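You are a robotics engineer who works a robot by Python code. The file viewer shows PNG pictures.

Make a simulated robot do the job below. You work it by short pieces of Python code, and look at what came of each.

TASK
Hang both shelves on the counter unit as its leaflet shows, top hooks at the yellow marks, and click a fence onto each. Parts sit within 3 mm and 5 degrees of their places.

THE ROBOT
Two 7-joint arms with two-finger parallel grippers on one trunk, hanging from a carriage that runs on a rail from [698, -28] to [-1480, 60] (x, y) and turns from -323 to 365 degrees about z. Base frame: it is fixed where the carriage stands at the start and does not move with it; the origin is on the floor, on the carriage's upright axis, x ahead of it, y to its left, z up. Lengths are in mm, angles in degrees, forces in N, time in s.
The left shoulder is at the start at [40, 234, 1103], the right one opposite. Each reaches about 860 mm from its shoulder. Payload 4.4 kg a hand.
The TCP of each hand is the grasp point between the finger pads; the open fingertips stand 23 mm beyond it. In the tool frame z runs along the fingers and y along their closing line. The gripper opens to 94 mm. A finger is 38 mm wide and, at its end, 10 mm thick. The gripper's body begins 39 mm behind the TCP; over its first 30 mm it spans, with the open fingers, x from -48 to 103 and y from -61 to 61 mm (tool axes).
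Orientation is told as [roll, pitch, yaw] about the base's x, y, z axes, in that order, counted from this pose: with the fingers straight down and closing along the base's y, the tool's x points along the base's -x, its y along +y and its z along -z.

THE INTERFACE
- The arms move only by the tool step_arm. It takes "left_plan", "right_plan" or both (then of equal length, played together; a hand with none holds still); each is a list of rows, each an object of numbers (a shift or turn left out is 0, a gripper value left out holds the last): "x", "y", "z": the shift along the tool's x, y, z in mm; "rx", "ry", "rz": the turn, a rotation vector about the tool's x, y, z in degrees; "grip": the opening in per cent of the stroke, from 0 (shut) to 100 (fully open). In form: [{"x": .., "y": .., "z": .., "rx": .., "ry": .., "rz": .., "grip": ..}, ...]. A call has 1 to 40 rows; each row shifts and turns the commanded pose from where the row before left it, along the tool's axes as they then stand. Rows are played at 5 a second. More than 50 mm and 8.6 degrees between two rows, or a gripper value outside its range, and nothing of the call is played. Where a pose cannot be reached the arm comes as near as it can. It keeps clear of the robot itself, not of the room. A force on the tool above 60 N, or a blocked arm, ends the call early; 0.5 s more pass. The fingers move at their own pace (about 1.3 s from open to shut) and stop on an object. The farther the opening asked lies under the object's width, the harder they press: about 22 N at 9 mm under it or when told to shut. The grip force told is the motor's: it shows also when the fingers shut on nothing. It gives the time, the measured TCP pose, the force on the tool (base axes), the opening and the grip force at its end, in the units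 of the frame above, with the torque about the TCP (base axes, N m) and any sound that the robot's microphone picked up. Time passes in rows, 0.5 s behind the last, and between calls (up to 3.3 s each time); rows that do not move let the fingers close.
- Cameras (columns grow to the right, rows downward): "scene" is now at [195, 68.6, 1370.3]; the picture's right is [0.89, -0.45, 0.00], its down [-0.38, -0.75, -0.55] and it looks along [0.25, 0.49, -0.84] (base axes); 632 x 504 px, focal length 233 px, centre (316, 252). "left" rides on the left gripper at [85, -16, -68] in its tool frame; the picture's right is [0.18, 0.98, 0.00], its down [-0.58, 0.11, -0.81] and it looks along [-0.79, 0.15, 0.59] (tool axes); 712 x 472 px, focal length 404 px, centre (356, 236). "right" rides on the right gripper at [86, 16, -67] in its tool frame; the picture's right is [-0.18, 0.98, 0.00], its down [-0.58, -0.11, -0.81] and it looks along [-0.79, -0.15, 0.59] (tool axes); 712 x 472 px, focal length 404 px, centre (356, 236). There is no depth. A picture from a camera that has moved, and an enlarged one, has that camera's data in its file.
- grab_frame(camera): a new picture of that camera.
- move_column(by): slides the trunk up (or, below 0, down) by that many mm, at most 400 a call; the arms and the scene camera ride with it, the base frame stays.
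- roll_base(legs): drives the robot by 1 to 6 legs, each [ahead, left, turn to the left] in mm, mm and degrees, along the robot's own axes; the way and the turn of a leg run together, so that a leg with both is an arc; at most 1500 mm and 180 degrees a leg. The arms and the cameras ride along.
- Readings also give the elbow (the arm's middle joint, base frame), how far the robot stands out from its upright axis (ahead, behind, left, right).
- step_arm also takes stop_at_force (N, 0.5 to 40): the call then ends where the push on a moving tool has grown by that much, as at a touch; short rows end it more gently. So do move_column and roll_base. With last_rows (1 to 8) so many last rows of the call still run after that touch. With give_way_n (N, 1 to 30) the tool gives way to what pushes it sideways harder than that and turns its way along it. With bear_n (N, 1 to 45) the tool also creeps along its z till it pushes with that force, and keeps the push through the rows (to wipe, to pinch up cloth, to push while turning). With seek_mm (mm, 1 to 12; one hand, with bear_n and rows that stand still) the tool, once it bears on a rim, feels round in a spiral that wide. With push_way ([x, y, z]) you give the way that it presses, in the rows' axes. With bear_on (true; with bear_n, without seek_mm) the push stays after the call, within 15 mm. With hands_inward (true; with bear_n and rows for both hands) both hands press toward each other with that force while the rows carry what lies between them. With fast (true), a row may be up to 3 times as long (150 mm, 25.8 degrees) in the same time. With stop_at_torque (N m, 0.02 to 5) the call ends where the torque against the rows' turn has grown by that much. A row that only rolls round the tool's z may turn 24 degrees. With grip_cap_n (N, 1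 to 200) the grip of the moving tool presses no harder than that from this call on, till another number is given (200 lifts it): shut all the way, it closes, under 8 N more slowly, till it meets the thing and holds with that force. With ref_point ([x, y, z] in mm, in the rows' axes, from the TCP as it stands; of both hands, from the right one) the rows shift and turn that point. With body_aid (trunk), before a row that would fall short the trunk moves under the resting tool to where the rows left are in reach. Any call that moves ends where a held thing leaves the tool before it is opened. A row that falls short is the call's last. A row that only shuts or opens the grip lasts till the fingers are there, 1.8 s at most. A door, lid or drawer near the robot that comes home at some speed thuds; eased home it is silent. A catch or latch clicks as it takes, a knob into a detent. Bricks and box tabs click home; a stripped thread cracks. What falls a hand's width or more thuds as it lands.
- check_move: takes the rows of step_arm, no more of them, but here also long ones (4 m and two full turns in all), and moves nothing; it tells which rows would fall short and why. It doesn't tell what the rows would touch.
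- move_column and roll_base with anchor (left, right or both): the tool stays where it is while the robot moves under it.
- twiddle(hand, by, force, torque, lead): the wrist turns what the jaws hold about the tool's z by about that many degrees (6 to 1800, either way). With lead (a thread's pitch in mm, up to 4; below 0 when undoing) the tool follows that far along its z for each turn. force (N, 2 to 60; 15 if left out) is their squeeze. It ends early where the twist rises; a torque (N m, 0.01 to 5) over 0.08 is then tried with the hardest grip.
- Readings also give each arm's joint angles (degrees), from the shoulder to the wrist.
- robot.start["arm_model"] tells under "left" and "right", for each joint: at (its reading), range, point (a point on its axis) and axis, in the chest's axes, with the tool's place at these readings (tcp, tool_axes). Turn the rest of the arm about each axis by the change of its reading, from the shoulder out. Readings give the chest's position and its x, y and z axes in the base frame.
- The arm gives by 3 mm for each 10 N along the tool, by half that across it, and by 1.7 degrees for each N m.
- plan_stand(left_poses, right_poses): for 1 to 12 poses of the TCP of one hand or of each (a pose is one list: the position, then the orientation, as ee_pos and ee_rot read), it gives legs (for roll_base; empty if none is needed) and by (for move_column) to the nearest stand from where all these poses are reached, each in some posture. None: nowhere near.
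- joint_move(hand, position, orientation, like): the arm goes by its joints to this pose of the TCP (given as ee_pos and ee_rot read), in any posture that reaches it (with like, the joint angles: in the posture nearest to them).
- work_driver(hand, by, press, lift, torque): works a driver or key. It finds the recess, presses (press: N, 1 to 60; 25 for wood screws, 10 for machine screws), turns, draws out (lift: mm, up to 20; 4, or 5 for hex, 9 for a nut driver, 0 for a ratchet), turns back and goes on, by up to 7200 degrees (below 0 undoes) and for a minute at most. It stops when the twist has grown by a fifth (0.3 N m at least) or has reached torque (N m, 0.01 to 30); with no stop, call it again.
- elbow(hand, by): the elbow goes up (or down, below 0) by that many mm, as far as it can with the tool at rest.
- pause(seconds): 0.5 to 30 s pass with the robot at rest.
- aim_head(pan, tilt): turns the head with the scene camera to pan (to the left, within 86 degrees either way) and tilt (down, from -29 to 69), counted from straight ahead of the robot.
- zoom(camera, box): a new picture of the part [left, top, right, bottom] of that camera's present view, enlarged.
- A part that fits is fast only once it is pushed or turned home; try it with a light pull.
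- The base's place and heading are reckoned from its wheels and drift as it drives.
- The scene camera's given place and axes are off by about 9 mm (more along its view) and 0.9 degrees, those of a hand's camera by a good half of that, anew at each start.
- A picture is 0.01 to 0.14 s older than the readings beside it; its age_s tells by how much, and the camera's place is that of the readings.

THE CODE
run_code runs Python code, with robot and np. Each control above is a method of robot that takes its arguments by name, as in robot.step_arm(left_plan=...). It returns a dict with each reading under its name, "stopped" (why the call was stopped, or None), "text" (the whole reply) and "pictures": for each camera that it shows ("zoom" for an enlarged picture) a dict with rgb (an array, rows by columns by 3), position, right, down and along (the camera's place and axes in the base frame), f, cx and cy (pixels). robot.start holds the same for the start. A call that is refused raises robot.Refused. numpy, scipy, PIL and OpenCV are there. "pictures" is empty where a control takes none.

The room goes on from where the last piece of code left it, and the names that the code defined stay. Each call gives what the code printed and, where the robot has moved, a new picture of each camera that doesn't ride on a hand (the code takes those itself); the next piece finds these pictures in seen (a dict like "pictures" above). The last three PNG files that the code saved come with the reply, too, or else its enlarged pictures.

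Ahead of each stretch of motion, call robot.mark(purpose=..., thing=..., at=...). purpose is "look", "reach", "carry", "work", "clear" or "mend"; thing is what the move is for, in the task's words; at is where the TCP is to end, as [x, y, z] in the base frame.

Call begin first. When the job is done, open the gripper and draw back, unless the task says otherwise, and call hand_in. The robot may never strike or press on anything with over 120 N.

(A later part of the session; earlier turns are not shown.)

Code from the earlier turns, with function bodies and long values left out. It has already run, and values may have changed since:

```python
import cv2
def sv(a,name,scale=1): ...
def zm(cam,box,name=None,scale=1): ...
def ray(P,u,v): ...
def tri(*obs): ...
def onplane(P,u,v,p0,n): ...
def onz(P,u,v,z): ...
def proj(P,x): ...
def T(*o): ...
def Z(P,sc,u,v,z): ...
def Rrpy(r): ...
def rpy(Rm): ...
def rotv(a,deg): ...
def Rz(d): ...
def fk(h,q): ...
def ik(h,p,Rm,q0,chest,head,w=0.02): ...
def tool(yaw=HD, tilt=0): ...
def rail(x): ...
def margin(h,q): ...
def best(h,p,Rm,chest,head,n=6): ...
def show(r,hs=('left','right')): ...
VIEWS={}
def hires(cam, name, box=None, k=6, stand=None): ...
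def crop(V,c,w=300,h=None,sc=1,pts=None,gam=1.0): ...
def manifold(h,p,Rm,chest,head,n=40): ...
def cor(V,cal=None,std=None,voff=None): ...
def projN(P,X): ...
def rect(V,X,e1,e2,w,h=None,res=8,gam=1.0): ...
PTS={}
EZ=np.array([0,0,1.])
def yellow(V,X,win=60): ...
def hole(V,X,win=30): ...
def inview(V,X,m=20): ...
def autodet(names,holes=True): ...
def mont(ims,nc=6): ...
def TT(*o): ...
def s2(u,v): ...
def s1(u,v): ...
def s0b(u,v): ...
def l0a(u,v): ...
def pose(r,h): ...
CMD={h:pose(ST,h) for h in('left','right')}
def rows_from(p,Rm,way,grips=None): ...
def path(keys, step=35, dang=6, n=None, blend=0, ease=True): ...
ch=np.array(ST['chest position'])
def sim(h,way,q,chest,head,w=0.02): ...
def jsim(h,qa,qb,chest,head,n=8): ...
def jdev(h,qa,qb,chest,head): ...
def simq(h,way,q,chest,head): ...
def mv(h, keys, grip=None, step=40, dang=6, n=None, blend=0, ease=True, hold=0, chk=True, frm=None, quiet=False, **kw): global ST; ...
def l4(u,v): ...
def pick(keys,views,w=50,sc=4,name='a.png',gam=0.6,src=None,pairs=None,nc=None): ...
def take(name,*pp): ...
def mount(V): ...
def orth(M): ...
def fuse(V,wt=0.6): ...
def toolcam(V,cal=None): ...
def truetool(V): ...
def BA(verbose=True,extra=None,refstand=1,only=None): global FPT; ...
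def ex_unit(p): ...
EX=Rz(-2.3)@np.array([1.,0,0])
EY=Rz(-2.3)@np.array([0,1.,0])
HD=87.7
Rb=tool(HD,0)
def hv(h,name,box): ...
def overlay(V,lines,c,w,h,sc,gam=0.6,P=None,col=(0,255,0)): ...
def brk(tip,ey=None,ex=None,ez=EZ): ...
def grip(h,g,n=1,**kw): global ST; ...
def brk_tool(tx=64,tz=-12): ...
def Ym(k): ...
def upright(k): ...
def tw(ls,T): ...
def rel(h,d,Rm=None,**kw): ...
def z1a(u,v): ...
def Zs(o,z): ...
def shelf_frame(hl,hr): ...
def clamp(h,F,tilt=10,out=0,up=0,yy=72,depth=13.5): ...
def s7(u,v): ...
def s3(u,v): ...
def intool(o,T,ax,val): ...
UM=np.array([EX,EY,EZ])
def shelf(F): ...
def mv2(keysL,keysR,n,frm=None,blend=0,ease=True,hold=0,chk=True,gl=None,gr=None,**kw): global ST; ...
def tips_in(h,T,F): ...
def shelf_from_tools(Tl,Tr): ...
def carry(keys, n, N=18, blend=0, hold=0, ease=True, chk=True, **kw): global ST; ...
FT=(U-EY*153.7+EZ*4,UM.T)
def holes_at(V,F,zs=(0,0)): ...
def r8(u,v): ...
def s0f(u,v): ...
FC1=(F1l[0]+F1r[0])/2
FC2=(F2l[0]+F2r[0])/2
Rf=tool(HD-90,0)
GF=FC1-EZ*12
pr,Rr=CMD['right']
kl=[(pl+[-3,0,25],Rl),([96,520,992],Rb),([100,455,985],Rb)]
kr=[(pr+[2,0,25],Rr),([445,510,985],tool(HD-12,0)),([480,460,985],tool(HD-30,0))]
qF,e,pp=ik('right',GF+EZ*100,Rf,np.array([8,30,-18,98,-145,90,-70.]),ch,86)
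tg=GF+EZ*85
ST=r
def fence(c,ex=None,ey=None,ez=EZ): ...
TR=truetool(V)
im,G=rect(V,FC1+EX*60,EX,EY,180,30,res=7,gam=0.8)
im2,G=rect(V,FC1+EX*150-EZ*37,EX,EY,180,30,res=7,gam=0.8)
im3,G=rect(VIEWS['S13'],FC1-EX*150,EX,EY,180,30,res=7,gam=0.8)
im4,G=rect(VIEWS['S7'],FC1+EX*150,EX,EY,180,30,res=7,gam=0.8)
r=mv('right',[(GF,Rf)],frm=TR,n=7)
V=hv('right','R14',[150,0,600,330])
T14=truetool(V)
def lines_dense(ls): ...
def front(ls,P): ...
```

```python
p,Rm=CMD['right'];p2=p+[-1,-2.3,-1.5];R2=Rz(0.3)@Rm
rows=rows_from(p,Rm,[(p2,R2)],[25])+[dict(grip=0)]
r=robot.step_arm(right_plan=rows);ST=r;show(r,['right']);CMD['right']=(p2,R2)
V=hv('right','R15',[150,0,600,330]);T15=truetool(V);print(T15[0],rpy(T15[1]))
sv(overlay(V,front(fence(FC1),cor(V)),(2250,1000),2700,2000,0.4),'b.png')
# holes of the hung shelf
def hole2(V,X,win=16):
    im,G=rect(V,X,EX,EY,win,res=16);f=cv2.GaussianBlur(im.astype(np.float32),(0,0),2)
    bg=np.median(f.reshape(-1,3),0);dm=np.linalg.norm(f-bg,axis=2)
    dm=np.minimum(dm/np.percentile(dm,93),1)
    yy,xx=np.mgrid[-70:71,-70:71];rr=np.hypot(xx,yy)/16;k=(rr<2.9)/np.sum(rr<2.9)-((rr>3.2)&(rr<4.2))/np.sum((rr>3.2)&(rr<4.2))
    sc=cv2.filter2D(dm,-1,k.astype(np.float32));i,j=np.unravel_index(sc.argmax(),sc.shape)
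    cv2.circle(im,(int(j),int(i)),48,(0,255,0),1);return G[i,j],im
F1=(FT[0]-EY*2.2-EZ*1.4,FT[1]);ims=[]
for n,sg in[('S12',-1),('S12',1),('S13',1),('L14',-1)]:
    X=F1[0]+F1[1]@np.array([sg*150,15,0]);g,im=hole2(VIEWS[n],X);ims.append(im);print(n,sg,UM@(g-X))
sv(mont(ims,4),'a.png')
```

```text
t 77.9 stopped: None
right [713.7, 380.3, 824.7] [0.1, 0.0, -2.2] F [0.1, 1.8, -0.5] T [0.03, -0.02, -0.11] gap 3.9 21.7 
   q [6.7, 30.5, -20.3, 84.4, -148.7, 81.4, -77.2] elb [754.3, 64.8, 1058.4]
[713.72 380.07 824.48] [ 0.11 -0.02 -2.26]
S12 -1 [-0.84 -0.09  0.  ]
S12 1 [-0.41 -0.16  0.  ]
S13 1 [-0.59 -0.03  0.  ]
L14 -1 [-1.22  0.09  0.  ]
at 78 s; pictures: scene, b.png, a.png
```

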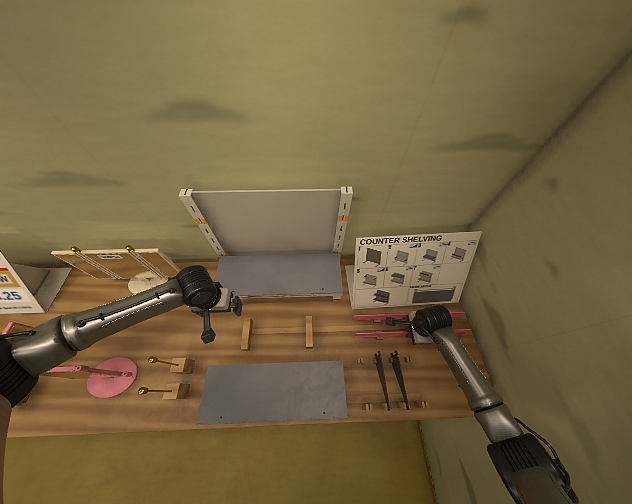

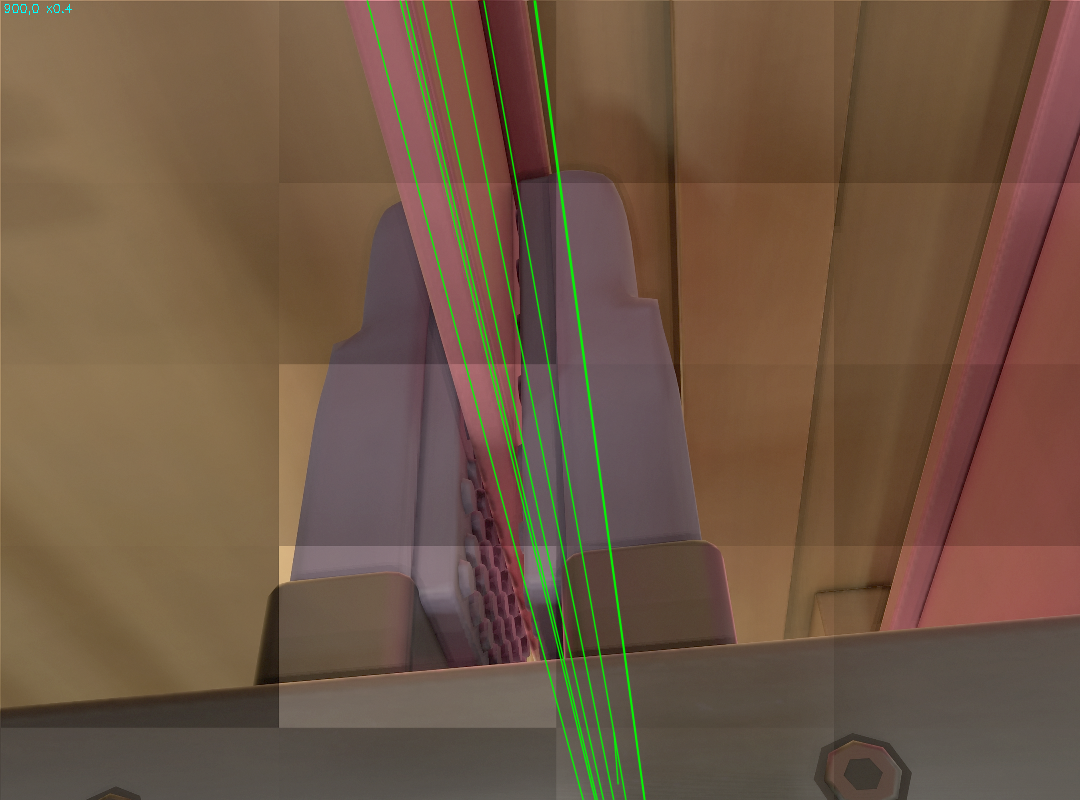

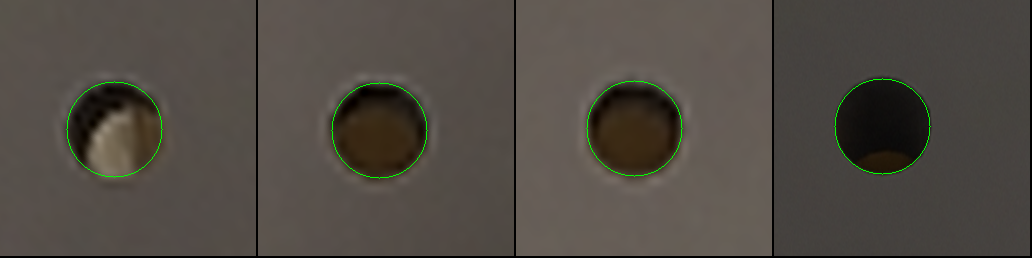

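```python
HM=F1[0]+F1[1]@np.array([-0.7,15,0]);print(HM)
Rt=rotv(EX,0.6)@Rf
HOV=HM-EX*0.5+Rt@np.array([0,0,-47.5]);print(HOV)
robot.mark(purpose='carry',thing='fence',at=(HOV-EZ*20).round(1).tolist())
p0=CMD['right'][0]
keys=[(p0+EZ*60,Rf),(p0+[-50,75,160],Rf),(HOV+EX*230+EZ*25,Rt),(HOV+EX*25+EZ*15,Rt),(HOV,Rt)]
way=path([CMD['right']]+keys,step=34,blend=22)
qs,es,el=simq('right',way,ST['right_joint angles'],ch,86);print(len(way),es.max(),qs[-1].round(0),el[:,0].max(),el[-1],min(margin('right',q) for q in qs))
print(np.array([w[0] for w in way]).round(0).tolist())
print(robot.check_move(right_plan=rows_from(*CMD['right'],way))['text'])
```

```text
[259.26 528.21 920.99]
[258.74 527.73 968.49]
23 0.0011381043595817576 [  42.  -16.  -45.   53. -161.   94.  -47.] 772.6408813028672 [ 465.34  272.8  1137.17] 3.0000000000000284
[[714.0, 379.0, 828.0], [714.0, 379.0, 839.0], [714.0, 379.0, 857.0], [712.0, 381.0, 881.0], [703.0, 396.0, 907.0], [690.0, 415.0, 932.0], [678.0, 433.0, 957.0], [663.0, 451.0, 979.0], [636.0, 464.0, 986.0], [605.0, 476.0, 987.0], [573.0, 487.0, 989.0], [542.0, 499.0, 991.0], [511.0, 510.0, 992.0], [479.0, 518.0, 993.0], [445.0, 520.0, 991.0], [412.0, 522.0, 990.0], [378.0, 523.0, 988.0], [345.0, 524.0, 986.0], [313.0, 526.0, 985.0], [288.0, 527.0, 982.0], [271.0, 527.0, 976.0], [262.0, 528.0, 970.0], [259.0, 528.0, 968.0]]
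every row is in reach
at 78 s; pictures: scene
```

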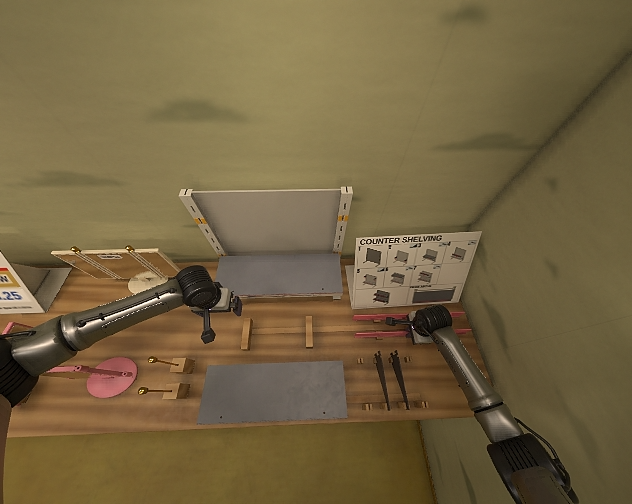

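```python
r=mv('right',keys,step=34,blend=22,chk=False)
VR=hv('right','R16',[150,0,600,330]);T16=truetool(VR);print(T16[0],rpy(T16[1]))
def fence_tool(T,dx=0.5,top=-12.5): return fence(T[0]+T[1]@np.array([-dx,0,top]),-T[1][:,0],T[1][:,1],-T[1][:,2])
F1=(HM-EY*15,FT[1])
V=hv('left','L15',[230,120,480,290]);X=HM-EX*150;c=projN(cor(V),X)
sv(overlay(V,front(fence_tool(T16),cor(V))+shelf(F1),c+[150,80],900,600,1.3),'a.png')
V=hires('scene','S14',[190,255,360,310])
sv(overlay(V,fence_tool(T16)+shelf(F1),(1680,1700),1000,330,1.4),'b.png')
```

```text
t 83.0 stopped: None
right [258.6, 527.3, 968.5] [0.4, 0.0, -2.1] F [0.6, -0.4, -0.8] T [0.06, 0.01, 0.02] gap 3.8 22.4 
   q [51.6, -10.0, -66.1, 53.0, -138.1, 87.7, -36.4] elb [500.3, 307.0, 1166.2]
[258.26 528.1  968.28] [ 0.4  -0.07 -2.14]
at 83 s; pictures: scene, a.png, b.png
```

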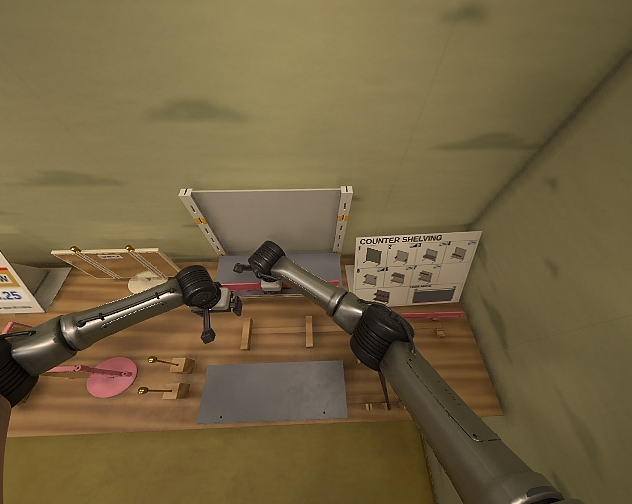

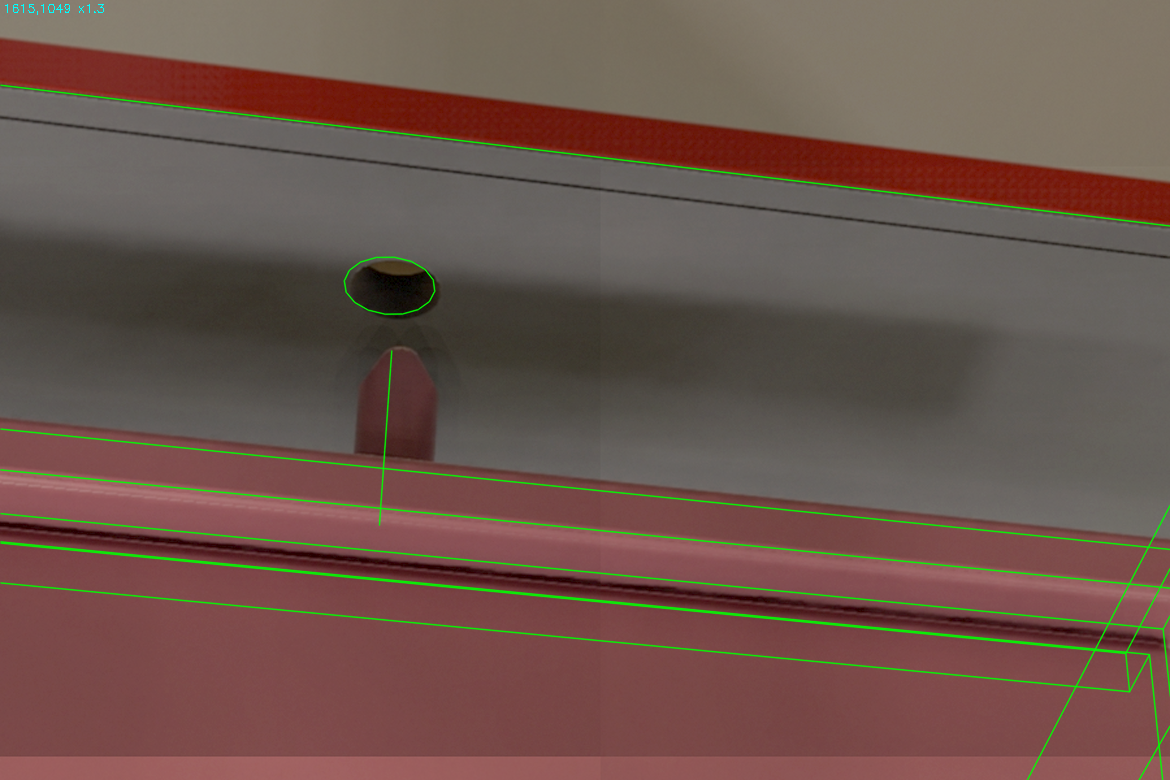

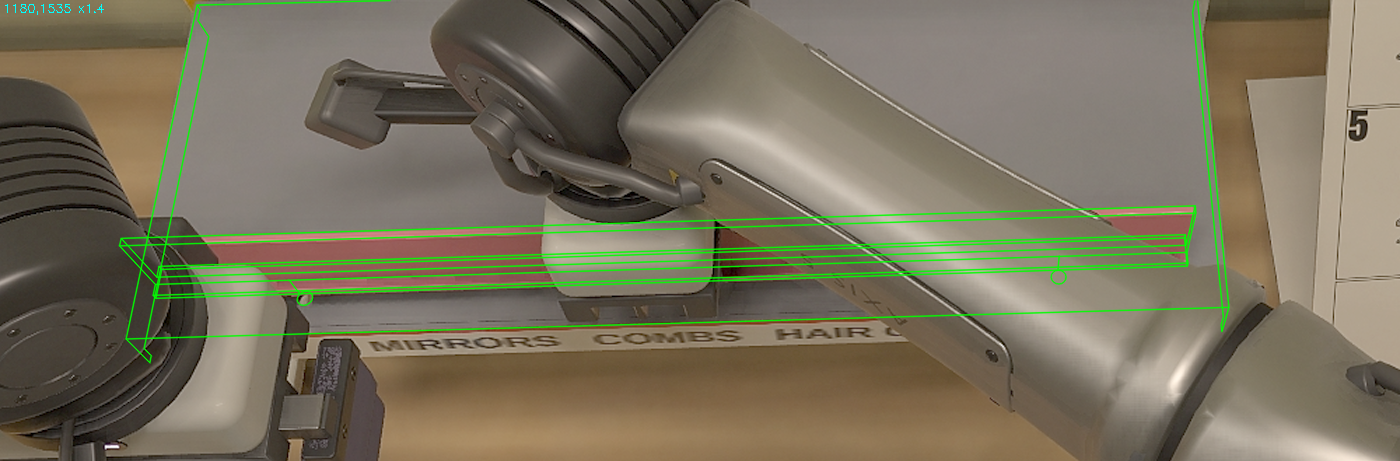

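```python
V=VIEWS['S14'];ztop=T16[0][2]+12.5;c=np.array([HM[0],HM[1],ztop])-EY*0.5
ims=[]
for x in(-140,170):
    im,G=rect(V,c+EX*x,EX,EY,100,24,res=12,gam=0.8)
    for yy in(-2,2): cv2.line(im,(0,int((12-yy)*12)),(1200,int((12-yy)*12)),(0,255,0),1)
    cv2.line(im,(600+360,0),(600+360,288),(0,255,0),1);ims.append(im)
im,G=rect(VIEWS['L15'],HM-EX*150+EZ*10,EX,EZ,100,30,res=12,gam=0.7);cv2.line(im,(600,0),(600,360),(0,255,0),1)
for zz in(0,6,20): cv2.line(im,(0,int((25-zz)*12)),(1200,int((25-zz)*12)),(0,255,0),1)
ims.append(im);sv(mont(ims,1),'a.png')
```

```text
at 83 s; pictures: a.png
```

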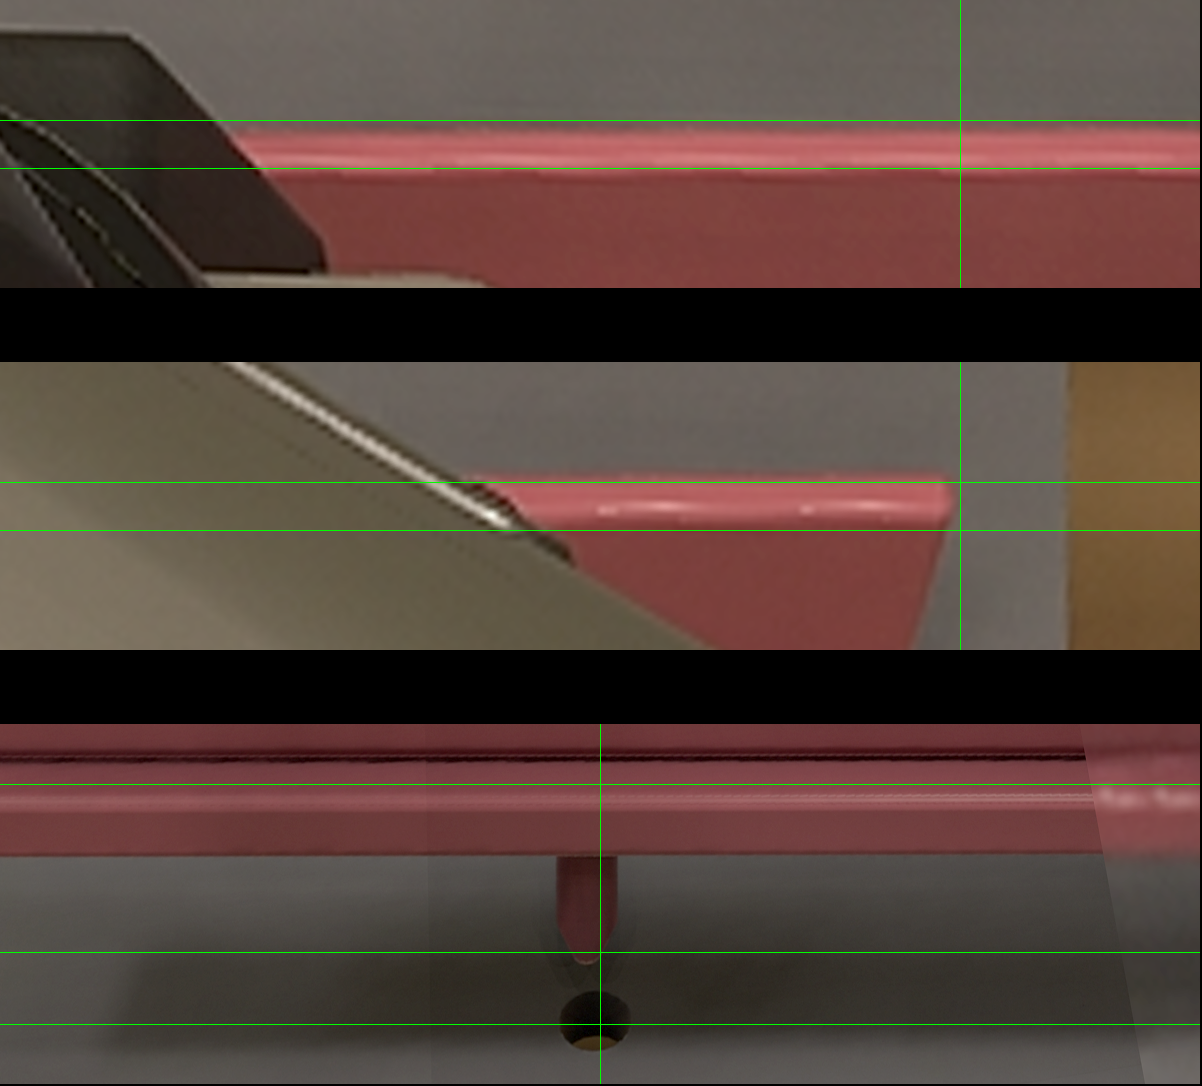

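```python
robot.mark(purpose='work',thing='fence',at=(HOV-EZ*20).round(1).tolist())
p,Rm=CMD['right'];R2=Rz(-0.2)@Rm;dn=Rm[:,2]
p1=p+EX*0.7+EY*0.2+dn*3
r=mv('right',[(p1,R2),(p1+dn*20,R2)],step=2.5,ease=False,stop_at_force=8)
print(r['text'][-250:])
V=hv('left','L16',[230,120,480,290]);c=projN(cor(V),HM-EX*150)
sv(crop(V,c+[150,80],900,600,1.0,gam=0.6),'a.png')
```

```text
t 85.6 stopped: stopped in row 10 (right hand): the force on the tool changed by as much as was asked; the commanded pose now lies on the row's line, as far along as the tool got
right [260.3, 528.5, 950.6] [0.5, 0.0, -2.5] F [0.0, 0.4, 0.5] T [0.05, 0.04, 0.09] gap 3.8 21.8 
   q [50.9, -10.6, -66.9, 50.0, -138.3, 84.9, -37.1] elb [493.3, 306.6, 1161.9]
heard snap
 0.0], [-0.9976, 0.0697, 0.0], [0.0, 0.0, 1.0]]
head pan, tilt: [0.1, 58.0]
heard: snap
stopped in row 10 (right hand): the force on the tool changed by as much as was asked; the commanded pose now lies on the row's line, as far along as the tool got
at 86 s; pictures: scene, a.png
```

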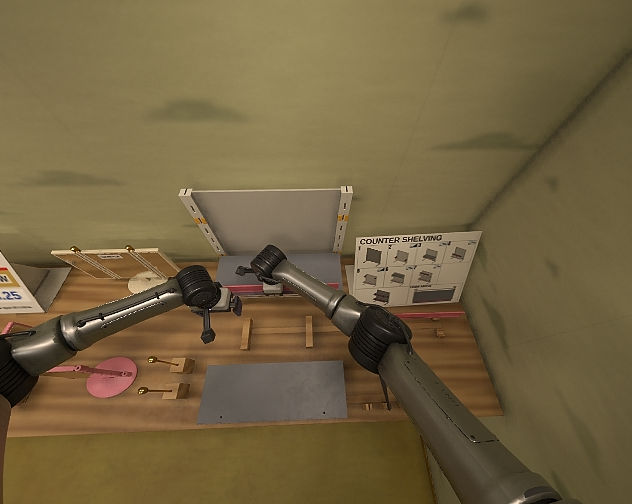

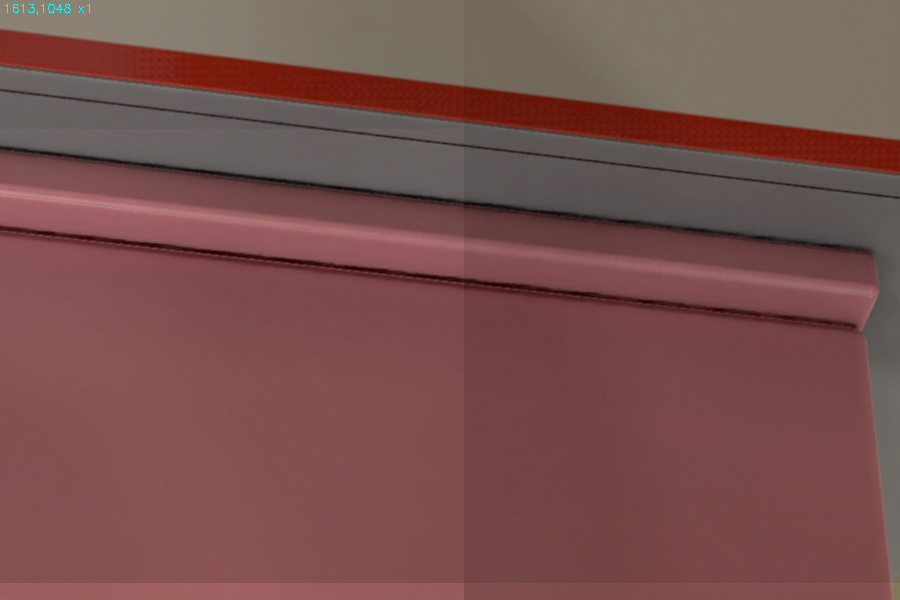

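```python
r=robot.step_arm(right_plan=[{}]*7,bear_n=22);ST=r;show(r,['right']);print(r.get('right_mean force'))
V=hires('scene','S15',[190,255,360,310])
TS=(HM-EX*0.5+Rt@np.array([0,0,-27.5]),Rt)
sv(crop(V,(1680,1700),1000,330,1.4,gam=0.7),'b.png')
V=hv('left','L17',[230,120,480,290]);c=projN(cor(V),HM-EX*150)
sv(crop(V,c+[150,80],900,600,1.0,gam=0.6),'a.png')
```

```text
t 87.1 stopped: None
right [258.3, 528.4, 950.8] [0.7, 0.0, -2.6] F [2.0, -7.4, 21.4] T [-0.04, -0.1, -0.09] gap 3.8 22.4 
   q [51.0, -10.8, -67.1, 49.7, -138.3, 84.6, -37.0] elb [492.1, 304.8, 1161.9]
[1.41, -6.68, 18.25]
at 87 s; pictures: scene, b.png, a.png
```

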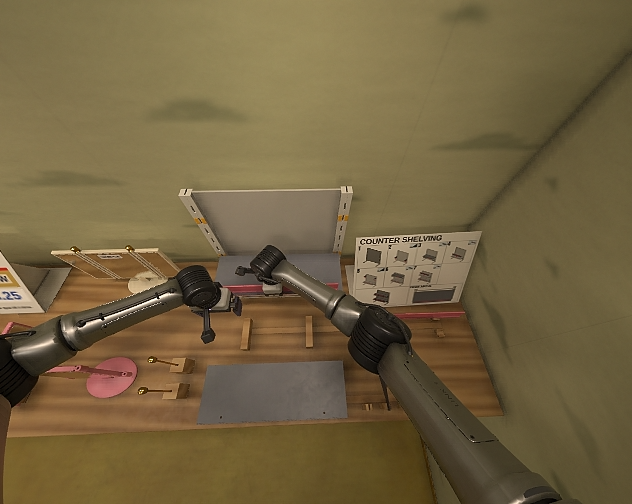

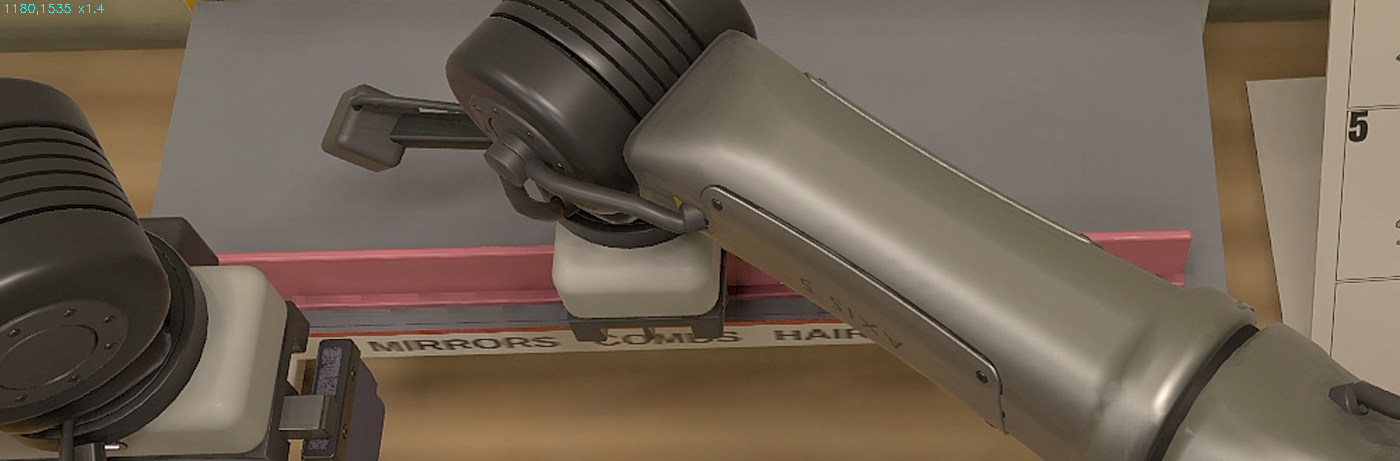

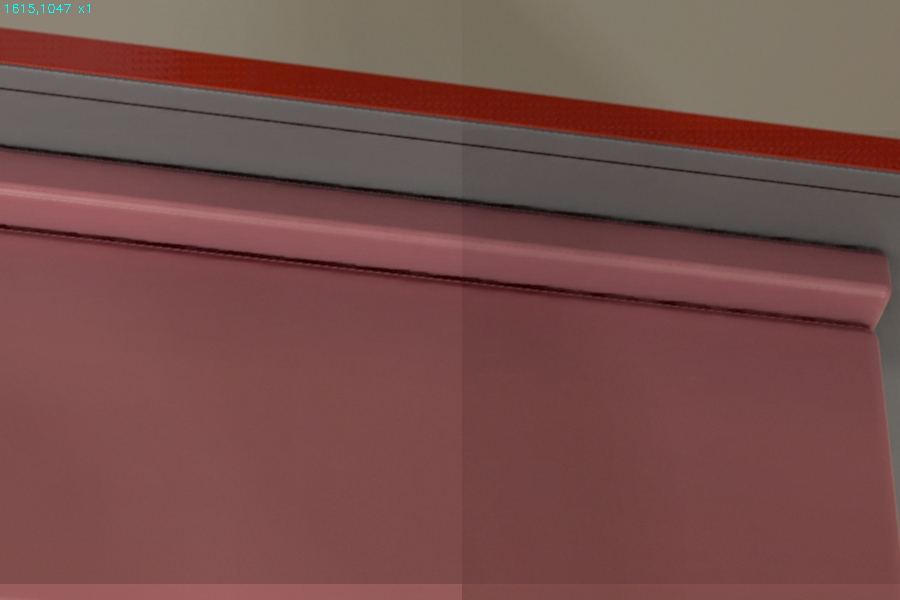

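```python
r=robot.pause(seconds=0.5);ST=r;show(r,['right'])
V=hv('left','L18',[230,120,480,290])
ims=[]
for n in('L15','L16','L17','L18'):
    im,G=rect(VIEWS[n],HM-EX*195-EY*10,EX,EY,70,24,res=12,gam=0.7);cv2.line(im,(int((35-22.25)*12),0),(int((35-22.25)*12),288),(0,255,0),1);cv2.line(im,(0,17*12),(840,17*12),(0,255,0),1);ims.append(im)
sv(mont(ims,1),'a.png')
```

```text
t 87.6 stopped: None
right [258.2, 528.5, 950.8] [0.7, 0.0, -2.6] F [1.5, -7.4, 20.6] T [-0.08, -0.14, -0.12] gap 3.8 22.1 
   q [51.0, -10.8, -67.1, 49.7, -138.3, 84.6, -37.0] elb [492.1, 304.8, 1161.9]
at 88 s; pictures: scene, a.png
```

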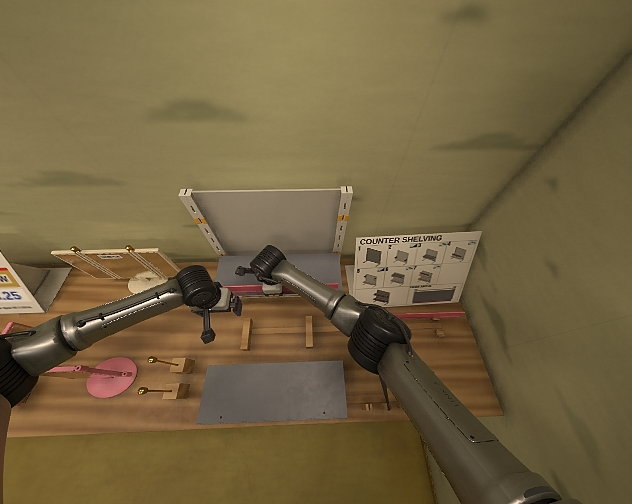

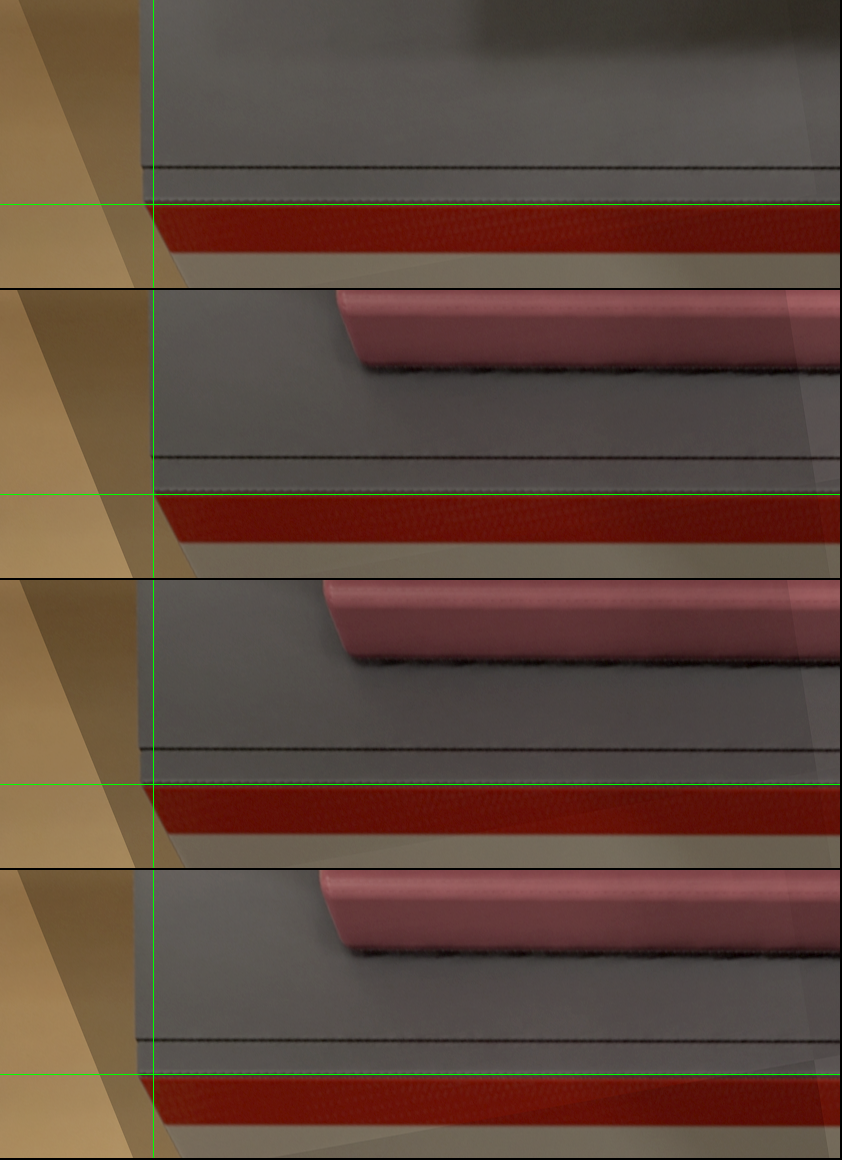

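```python
r=robot.step_arm(right_plan=[dict(z=-3),dict(z=-3),dict(z=-2.5),{},{}]);ST=r;show(r,['right']);print(r.get('right_mean force'))
V=hv('left','L19',[230,120,480,290])
ims=[]
for n in('L16','L19'):
    im,G=rect(VIEWS[n],HM-EX*195-EY*10,EX,EY,70,24,res=12,gam=0.7);cv2.line(im,(int((35-22.25)*12),0),(int((35-22.25)*12),288),(0,255,0),1);cv2.line(im,(0,17*12),(840,17*12),(0,255,0),1);ims.append(im)
sv(mont(ims,1),'a.png')
```

```text
t 88.7 stopped: None
right [261.6, 529.3, 952.0] [0.6, 0.0, -2.6] F [-1.8, -0.3, 1.9] T [-0.01, 0.01, -0.02] gap 3.8 22.0 
   q [51.0, -10.3, -67.2, 50.3, -138.0, 84.8, -36.9] elb [497.1, 305.0, 1163.2]
[-1.18, -0.06, 2.47]
at 89 s; pictures: scene, a.png
```

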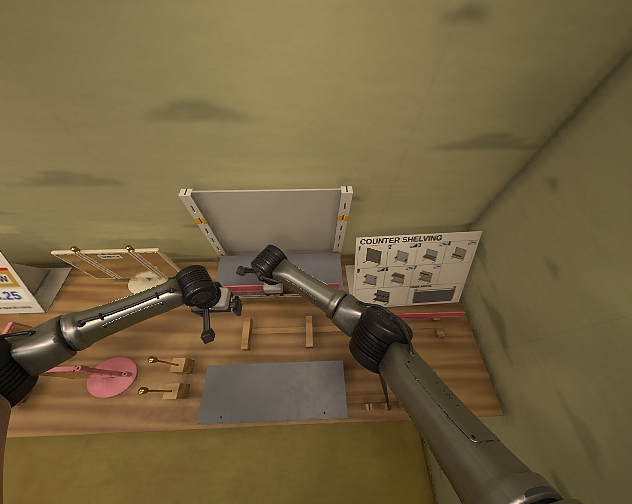

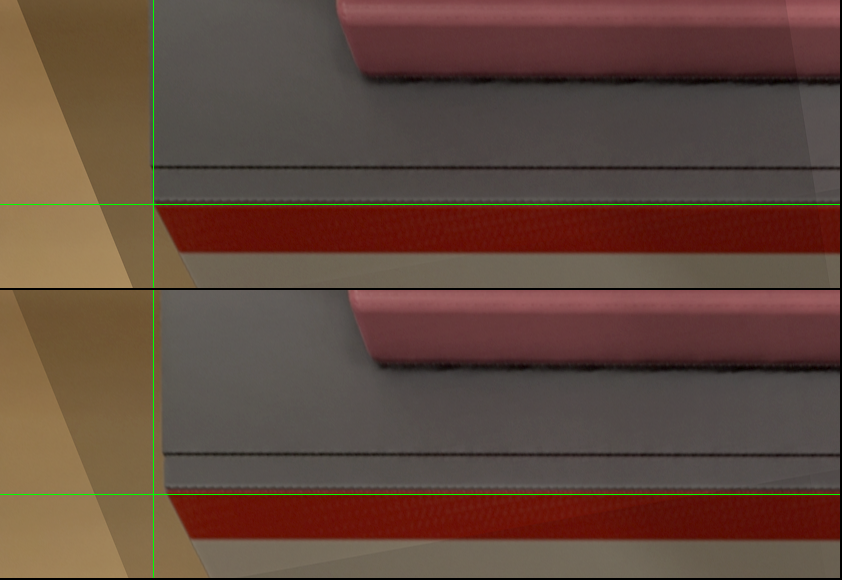

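```python
r=robot.step_arm(right_plan=[dict(z=-2,x=0.4),dict(z=-1.5,x=0.4),{},{}]);ST=r;show(r,['right']);print(r.get('right_mean force'))
V=hv('left','L20',[230,120,480,290])
ims=[]
for n in('L19','L20'):
    im,G=rect(VIEWS[n],HM-EX*195-EY*10,EX,EY,70,24,res=12,gam=0.7);cv2.line(im,(int((35-22.25)*12),0),(int((35-22.25)*12),288),(0,255,0),1);cv2.line(im,(0,17*12),(840,17*12),(0,255,0),1);ims.append(im)
sv(mont(ims,1),'a.png')
```

```text
t 89.6 stopped: None
right [261.4, 528.8, 952.3] [0.5, 0.0, -2.6] F [2.0, 0.8, -5.1] T [-0.06, 0.04, 0.03] gap 3.8 21.8 
   q [51.1, -10.4, -67.2, 50.1, -137.9, 84.9, -36.9] elb [494.9, 306.3, 1163.6]
[0.28, 0.48, -4.78]
at 90 s; pictures: scene, a.png
```

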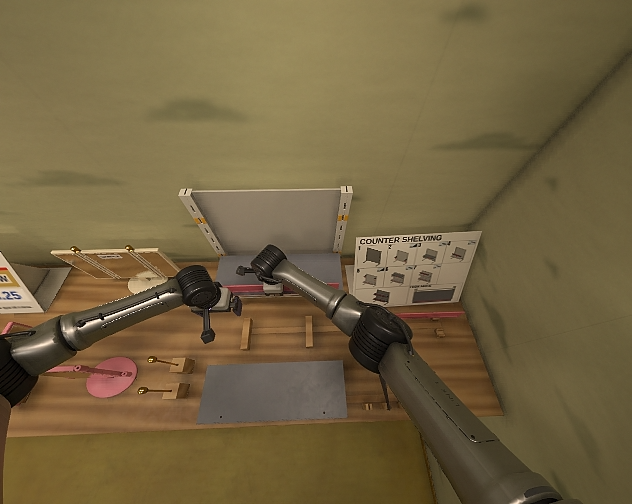

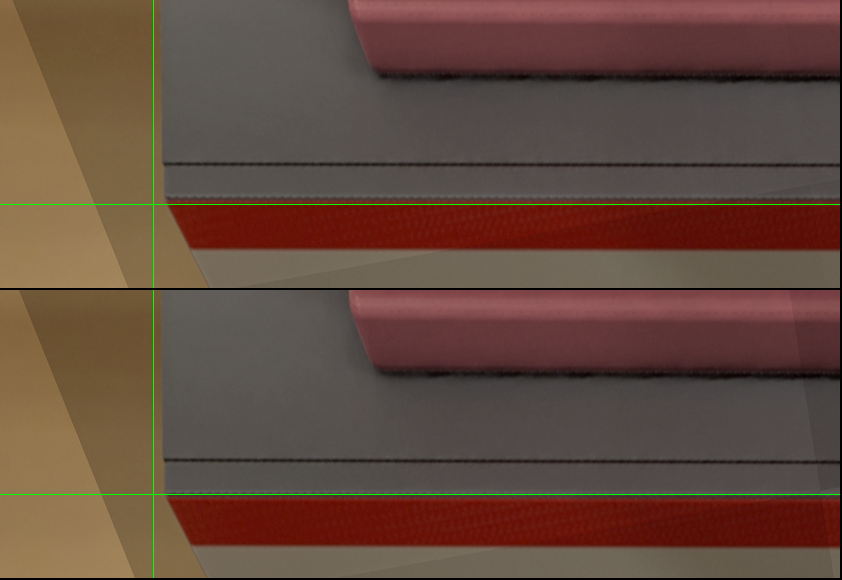

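```python
robot.mark(purpose='clear',thing='fence',at=[290,500,1020])
r=robot.step_arm(right_plan=[dict(z=2.2),dict(grip=38)]);ST=r;show(r,['right'])
CMD['right']=pose(r,'right')
T3=PTS['K3']-EY*159.2+EZ*2;G3=T3+EY*64-EZ*12;T2=(T3+PTS['T1'])/2;G2=T2+EY*64-EZ*12;print(G3,G2)
p0,R0c=CMD['right']
keys=[(p0+EZ*55,R0c),([400,440,1020],tool(HD-60,0)),([560,300,990],tool(HD-15,0)),(G3+EZ*90,Rb)]
way=path([CMD['right']]+keys+[(G3,Rb)],step=34,blend=20)
qs,es,el=simq('right',way,ST['right_joint angles'],ch,86);print(len(way),es.max(),qs[-1].round(0),el[:,0].max(),el[-1],min(margin('right',q) for q in qs))
print(el[::2].round(0).tolist())
manifold('right',G3+EZ*90,Rb,ch,86)
print('left b2');manifold('left',G2,Rb,ch,86);print();manifold('left',G2+EZ*90,Rb,ch,86)
```

```text
t 90.7 stopped: None
right [260.0, 528.1, 952.3] [0.4, 0.0, -2.5] F [-0.1, 0.3, 0.3] T [-0.02, 0.03, 0.02] gap 35.5 0.1 
   q [51.1, -10.5, -67.2, 50.0, -137.9, 84.8, -36.9] elb [497.8, 307.3, 1165.8]
[627.92 228.4  846.06] [572.94 230.58 846.1 ]
26 0.0014698875545112648 [  30.   57.  -89.  114. -145.   62. -111.] 897.0727386662337 [ 874.83  103.45 1182.26] 12.617106527571096
[[496.0, 306.0, 1165.0], [504.0, 311.0, 1170.0], [538.0, 314.0, 1166.0], [606.0, 303.0, 1151.0], [669.0, 286.0, 1148.0], [721.0, 263.0, 1150.0], [768.0, 237.0, 1158.0], [812.0, 206.0, 1172.0], [851.0, 172.0, 1192.0], [882.0, 131.0, 1209.0], [897.0, 100.0, 1219.0], [884.0, 102.0, 1196.0], [876.0, 103.0, 1184.0]]
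   [ -19.   -3.   10.  128.    0. -110.  -12.] elb [ 549.  -79. 1018.] m 5
   [ -16.  -15.   18.  128.   -9. -108.  -26.] elb [ 479.  -53. 1024.] m 7
   [ 18.  62. -66. 128.  40. -77.  64.] elb [ 892.   62. 1195.] m 16
   [ 34.  64. -85. 128.  41. -72.  71.] elb [ 900.   98. 1224.] m 16
   [  58.   62. -114.  128.   41.  -63.   81.] elb [ 898.  153. 1266.] m 16
   [  74.   56. -134.  128.   40.  -56.   90.] elb [ 884.  200. 1299.] m 13
   [ -12.   43.  -25.  128. -149.   94. -140.] elb [ 814.  -40. 1101.] m 15
   [   1.   56.  -45.  128. -143.   85. -126.] elb [ 869.   14. 1153.] m 16
   [  20.   62.  -69.  128. -140.   76. -115.] elb [ 894.   67. 1199.] m 16
   [  50.   63. -104.  128. -139.   66. -103.] elb [ 901.  132. 1250.] m 16
   [  63.   60. -120.  128. -139.   61.  -97.] elb [ 896.  165. 1275.] m 16
   [  81.   51. -144.  128. -142.   51.  -82.] elb [ 868.  231. 1320.] m 3
left b2
   [ 15. -20. -67.  63.   6. -87.  70.] elb [ 266.  129. 1055.] m 3
   [ 25. -17. -82.  63.  22. -84.  81.] elb [ 255.  182. 1069.] m 6
   [ 33. -17. -94.  63.  35. -80.  89.] elb [ 257.  221. 1090.] m 6
   [  46.  -20. -113.   63.   54.  -70.  100.] elb [ 275.  269. 1138.] m 3
   [  23.  -18.  -79.   63. -161.   85. -101.] elb [ 256.  171. 1065.] m 3
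   [  41.  -18. -105.   63. -134.   75.  -84.] elb [ 265.  251. 1116.] m 5

   [  14.  -20.  -66.   79.    5. -103.   70.] elb [ 265.  129. 1055.] m 3
   [ 28. -16. -80.  79.  25. -99.  85.] elb [ 248.  203. 1076.] m 7
   [ 38. -15. -90.  79.  38. -93.  94.] elb [ 247.  249. 1104.] m 8
   [  56.  -18. -109.   79.   59.  -78.  108.] elb [ 267.  313. 1180.] m 5
   [  42.  -15.  -94.   79. -137.   90.  -82.] elb [ 249.  267. 1119.] m 8
   [  61.  -20. -114.   79. -115.   73.  -69.] elb [ 279.  324. 1207.] m 3
at 91 s; pictures: scene
```

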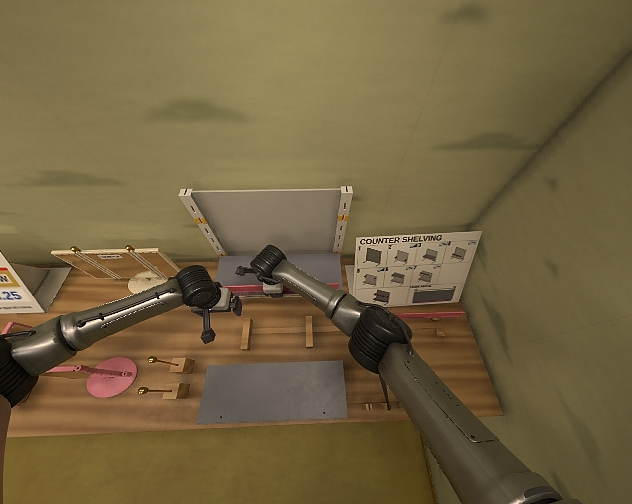

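```python
r=mv('right',[(p0+EZ*55,R0c),([400,440,1020],tool(HD-62,0))],step=32,blend=18)
tg=G3+EZ*80
qF,e,pp=ik('right',tg,Rb,np.array([-20,26,-4,126,-157,100,-160.]),ch,86);print(qF,e,pp[3],jdev('right',ST['right_joint angles'],qF,ch,86))
jsim('right',ST['right_joint angles'],qF,ch,86,4)
robot.mark(purpose='reach',thing='bracket',at=G3.round(1).tolist())
r=robot.joint_move(hand='right',position=tg.tolist(),orientation=[0,0,HD],like=qF.tolist());ST=r
show(r,['right']);print(r['stands out']);CMD['right']=(tg,Rb)
V=hv('right','R17',[200,0,712,330]);sv(overlay(V,brk(T3)+brk(T2),(2730,1000),3070,2000,0.4),'a.png')
V=hires('scene','S16',[170,200,380,330])
F1=(HM-EY*15+EX*0.9,FT[1])
sv(overlay(V,shelf(F1)+fence(HM+EX*0.9+EZ*40.5-EY*0.7),(1650,1600),1260,760,1.1),'c.png')
```

```text
t 92.9 stopped: None
right [397.5, 438.3, 1018.6] [0.3, -0.3, 25.8] F [0.2, 0.0, 0.2] T [0.0, -0.03, -0.02] gap 35.5 0.0 
   q [47.6, 18.4, -68.7, 98.7, -129.6, 99.5, -50.6] elb [682.5, 278.7, 1144.5]
[ -19.1    24.6    -8.98  126.83 -159.81  101.95 -159.9 ] 0.0007642219775757455 [ 716.82  -83.89 1049.3 ] (np.float64(26.735218913620535), np.float64(0.0))
   [ 398.  439. 1018.] z [ 0.    0.01 -1.  ] elb [ 681.  279. 1146.] wr [ 397.  437. 1180.]
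   [416. 400. 992.] z [-0.14 -0.01 -0.99] elb [ 689.  203. 1083.] wr [ 439.  401. 1152.]
   [465. 359. 963.] z [-0.19  0.01 -0.98] elb [ 698.  112. 1044.] wr [ 497.  358. 1122.]
   [539. 303. 937.] z [-0.15  0.02 -0.99] elb [ 707.   14. 1033.] wr [ 563.  300. 1098.]
   [628. 228. 926.] z [-0.  0. -1.] elb [ 717.  -84. 1049.] wr [ 628.  228. 1088.]
t 95.7 stopped: None
right [627.5, 228.1, 924.5] [0.0, 0.1, 87.6] F [0.3, 0.6, 0.1] T [0.0, 0.03, 0.01] gap 35.5 0.1 
   q [-8.1, 48.4, -32.6, 126.9, -146.6, 88.9, -134.3] elb [839.2, -20.5, 1120.9]
[507.0, 94.0, 583.0, 586.0]
at 96 s; pictures: scene, a.png, c.png
```

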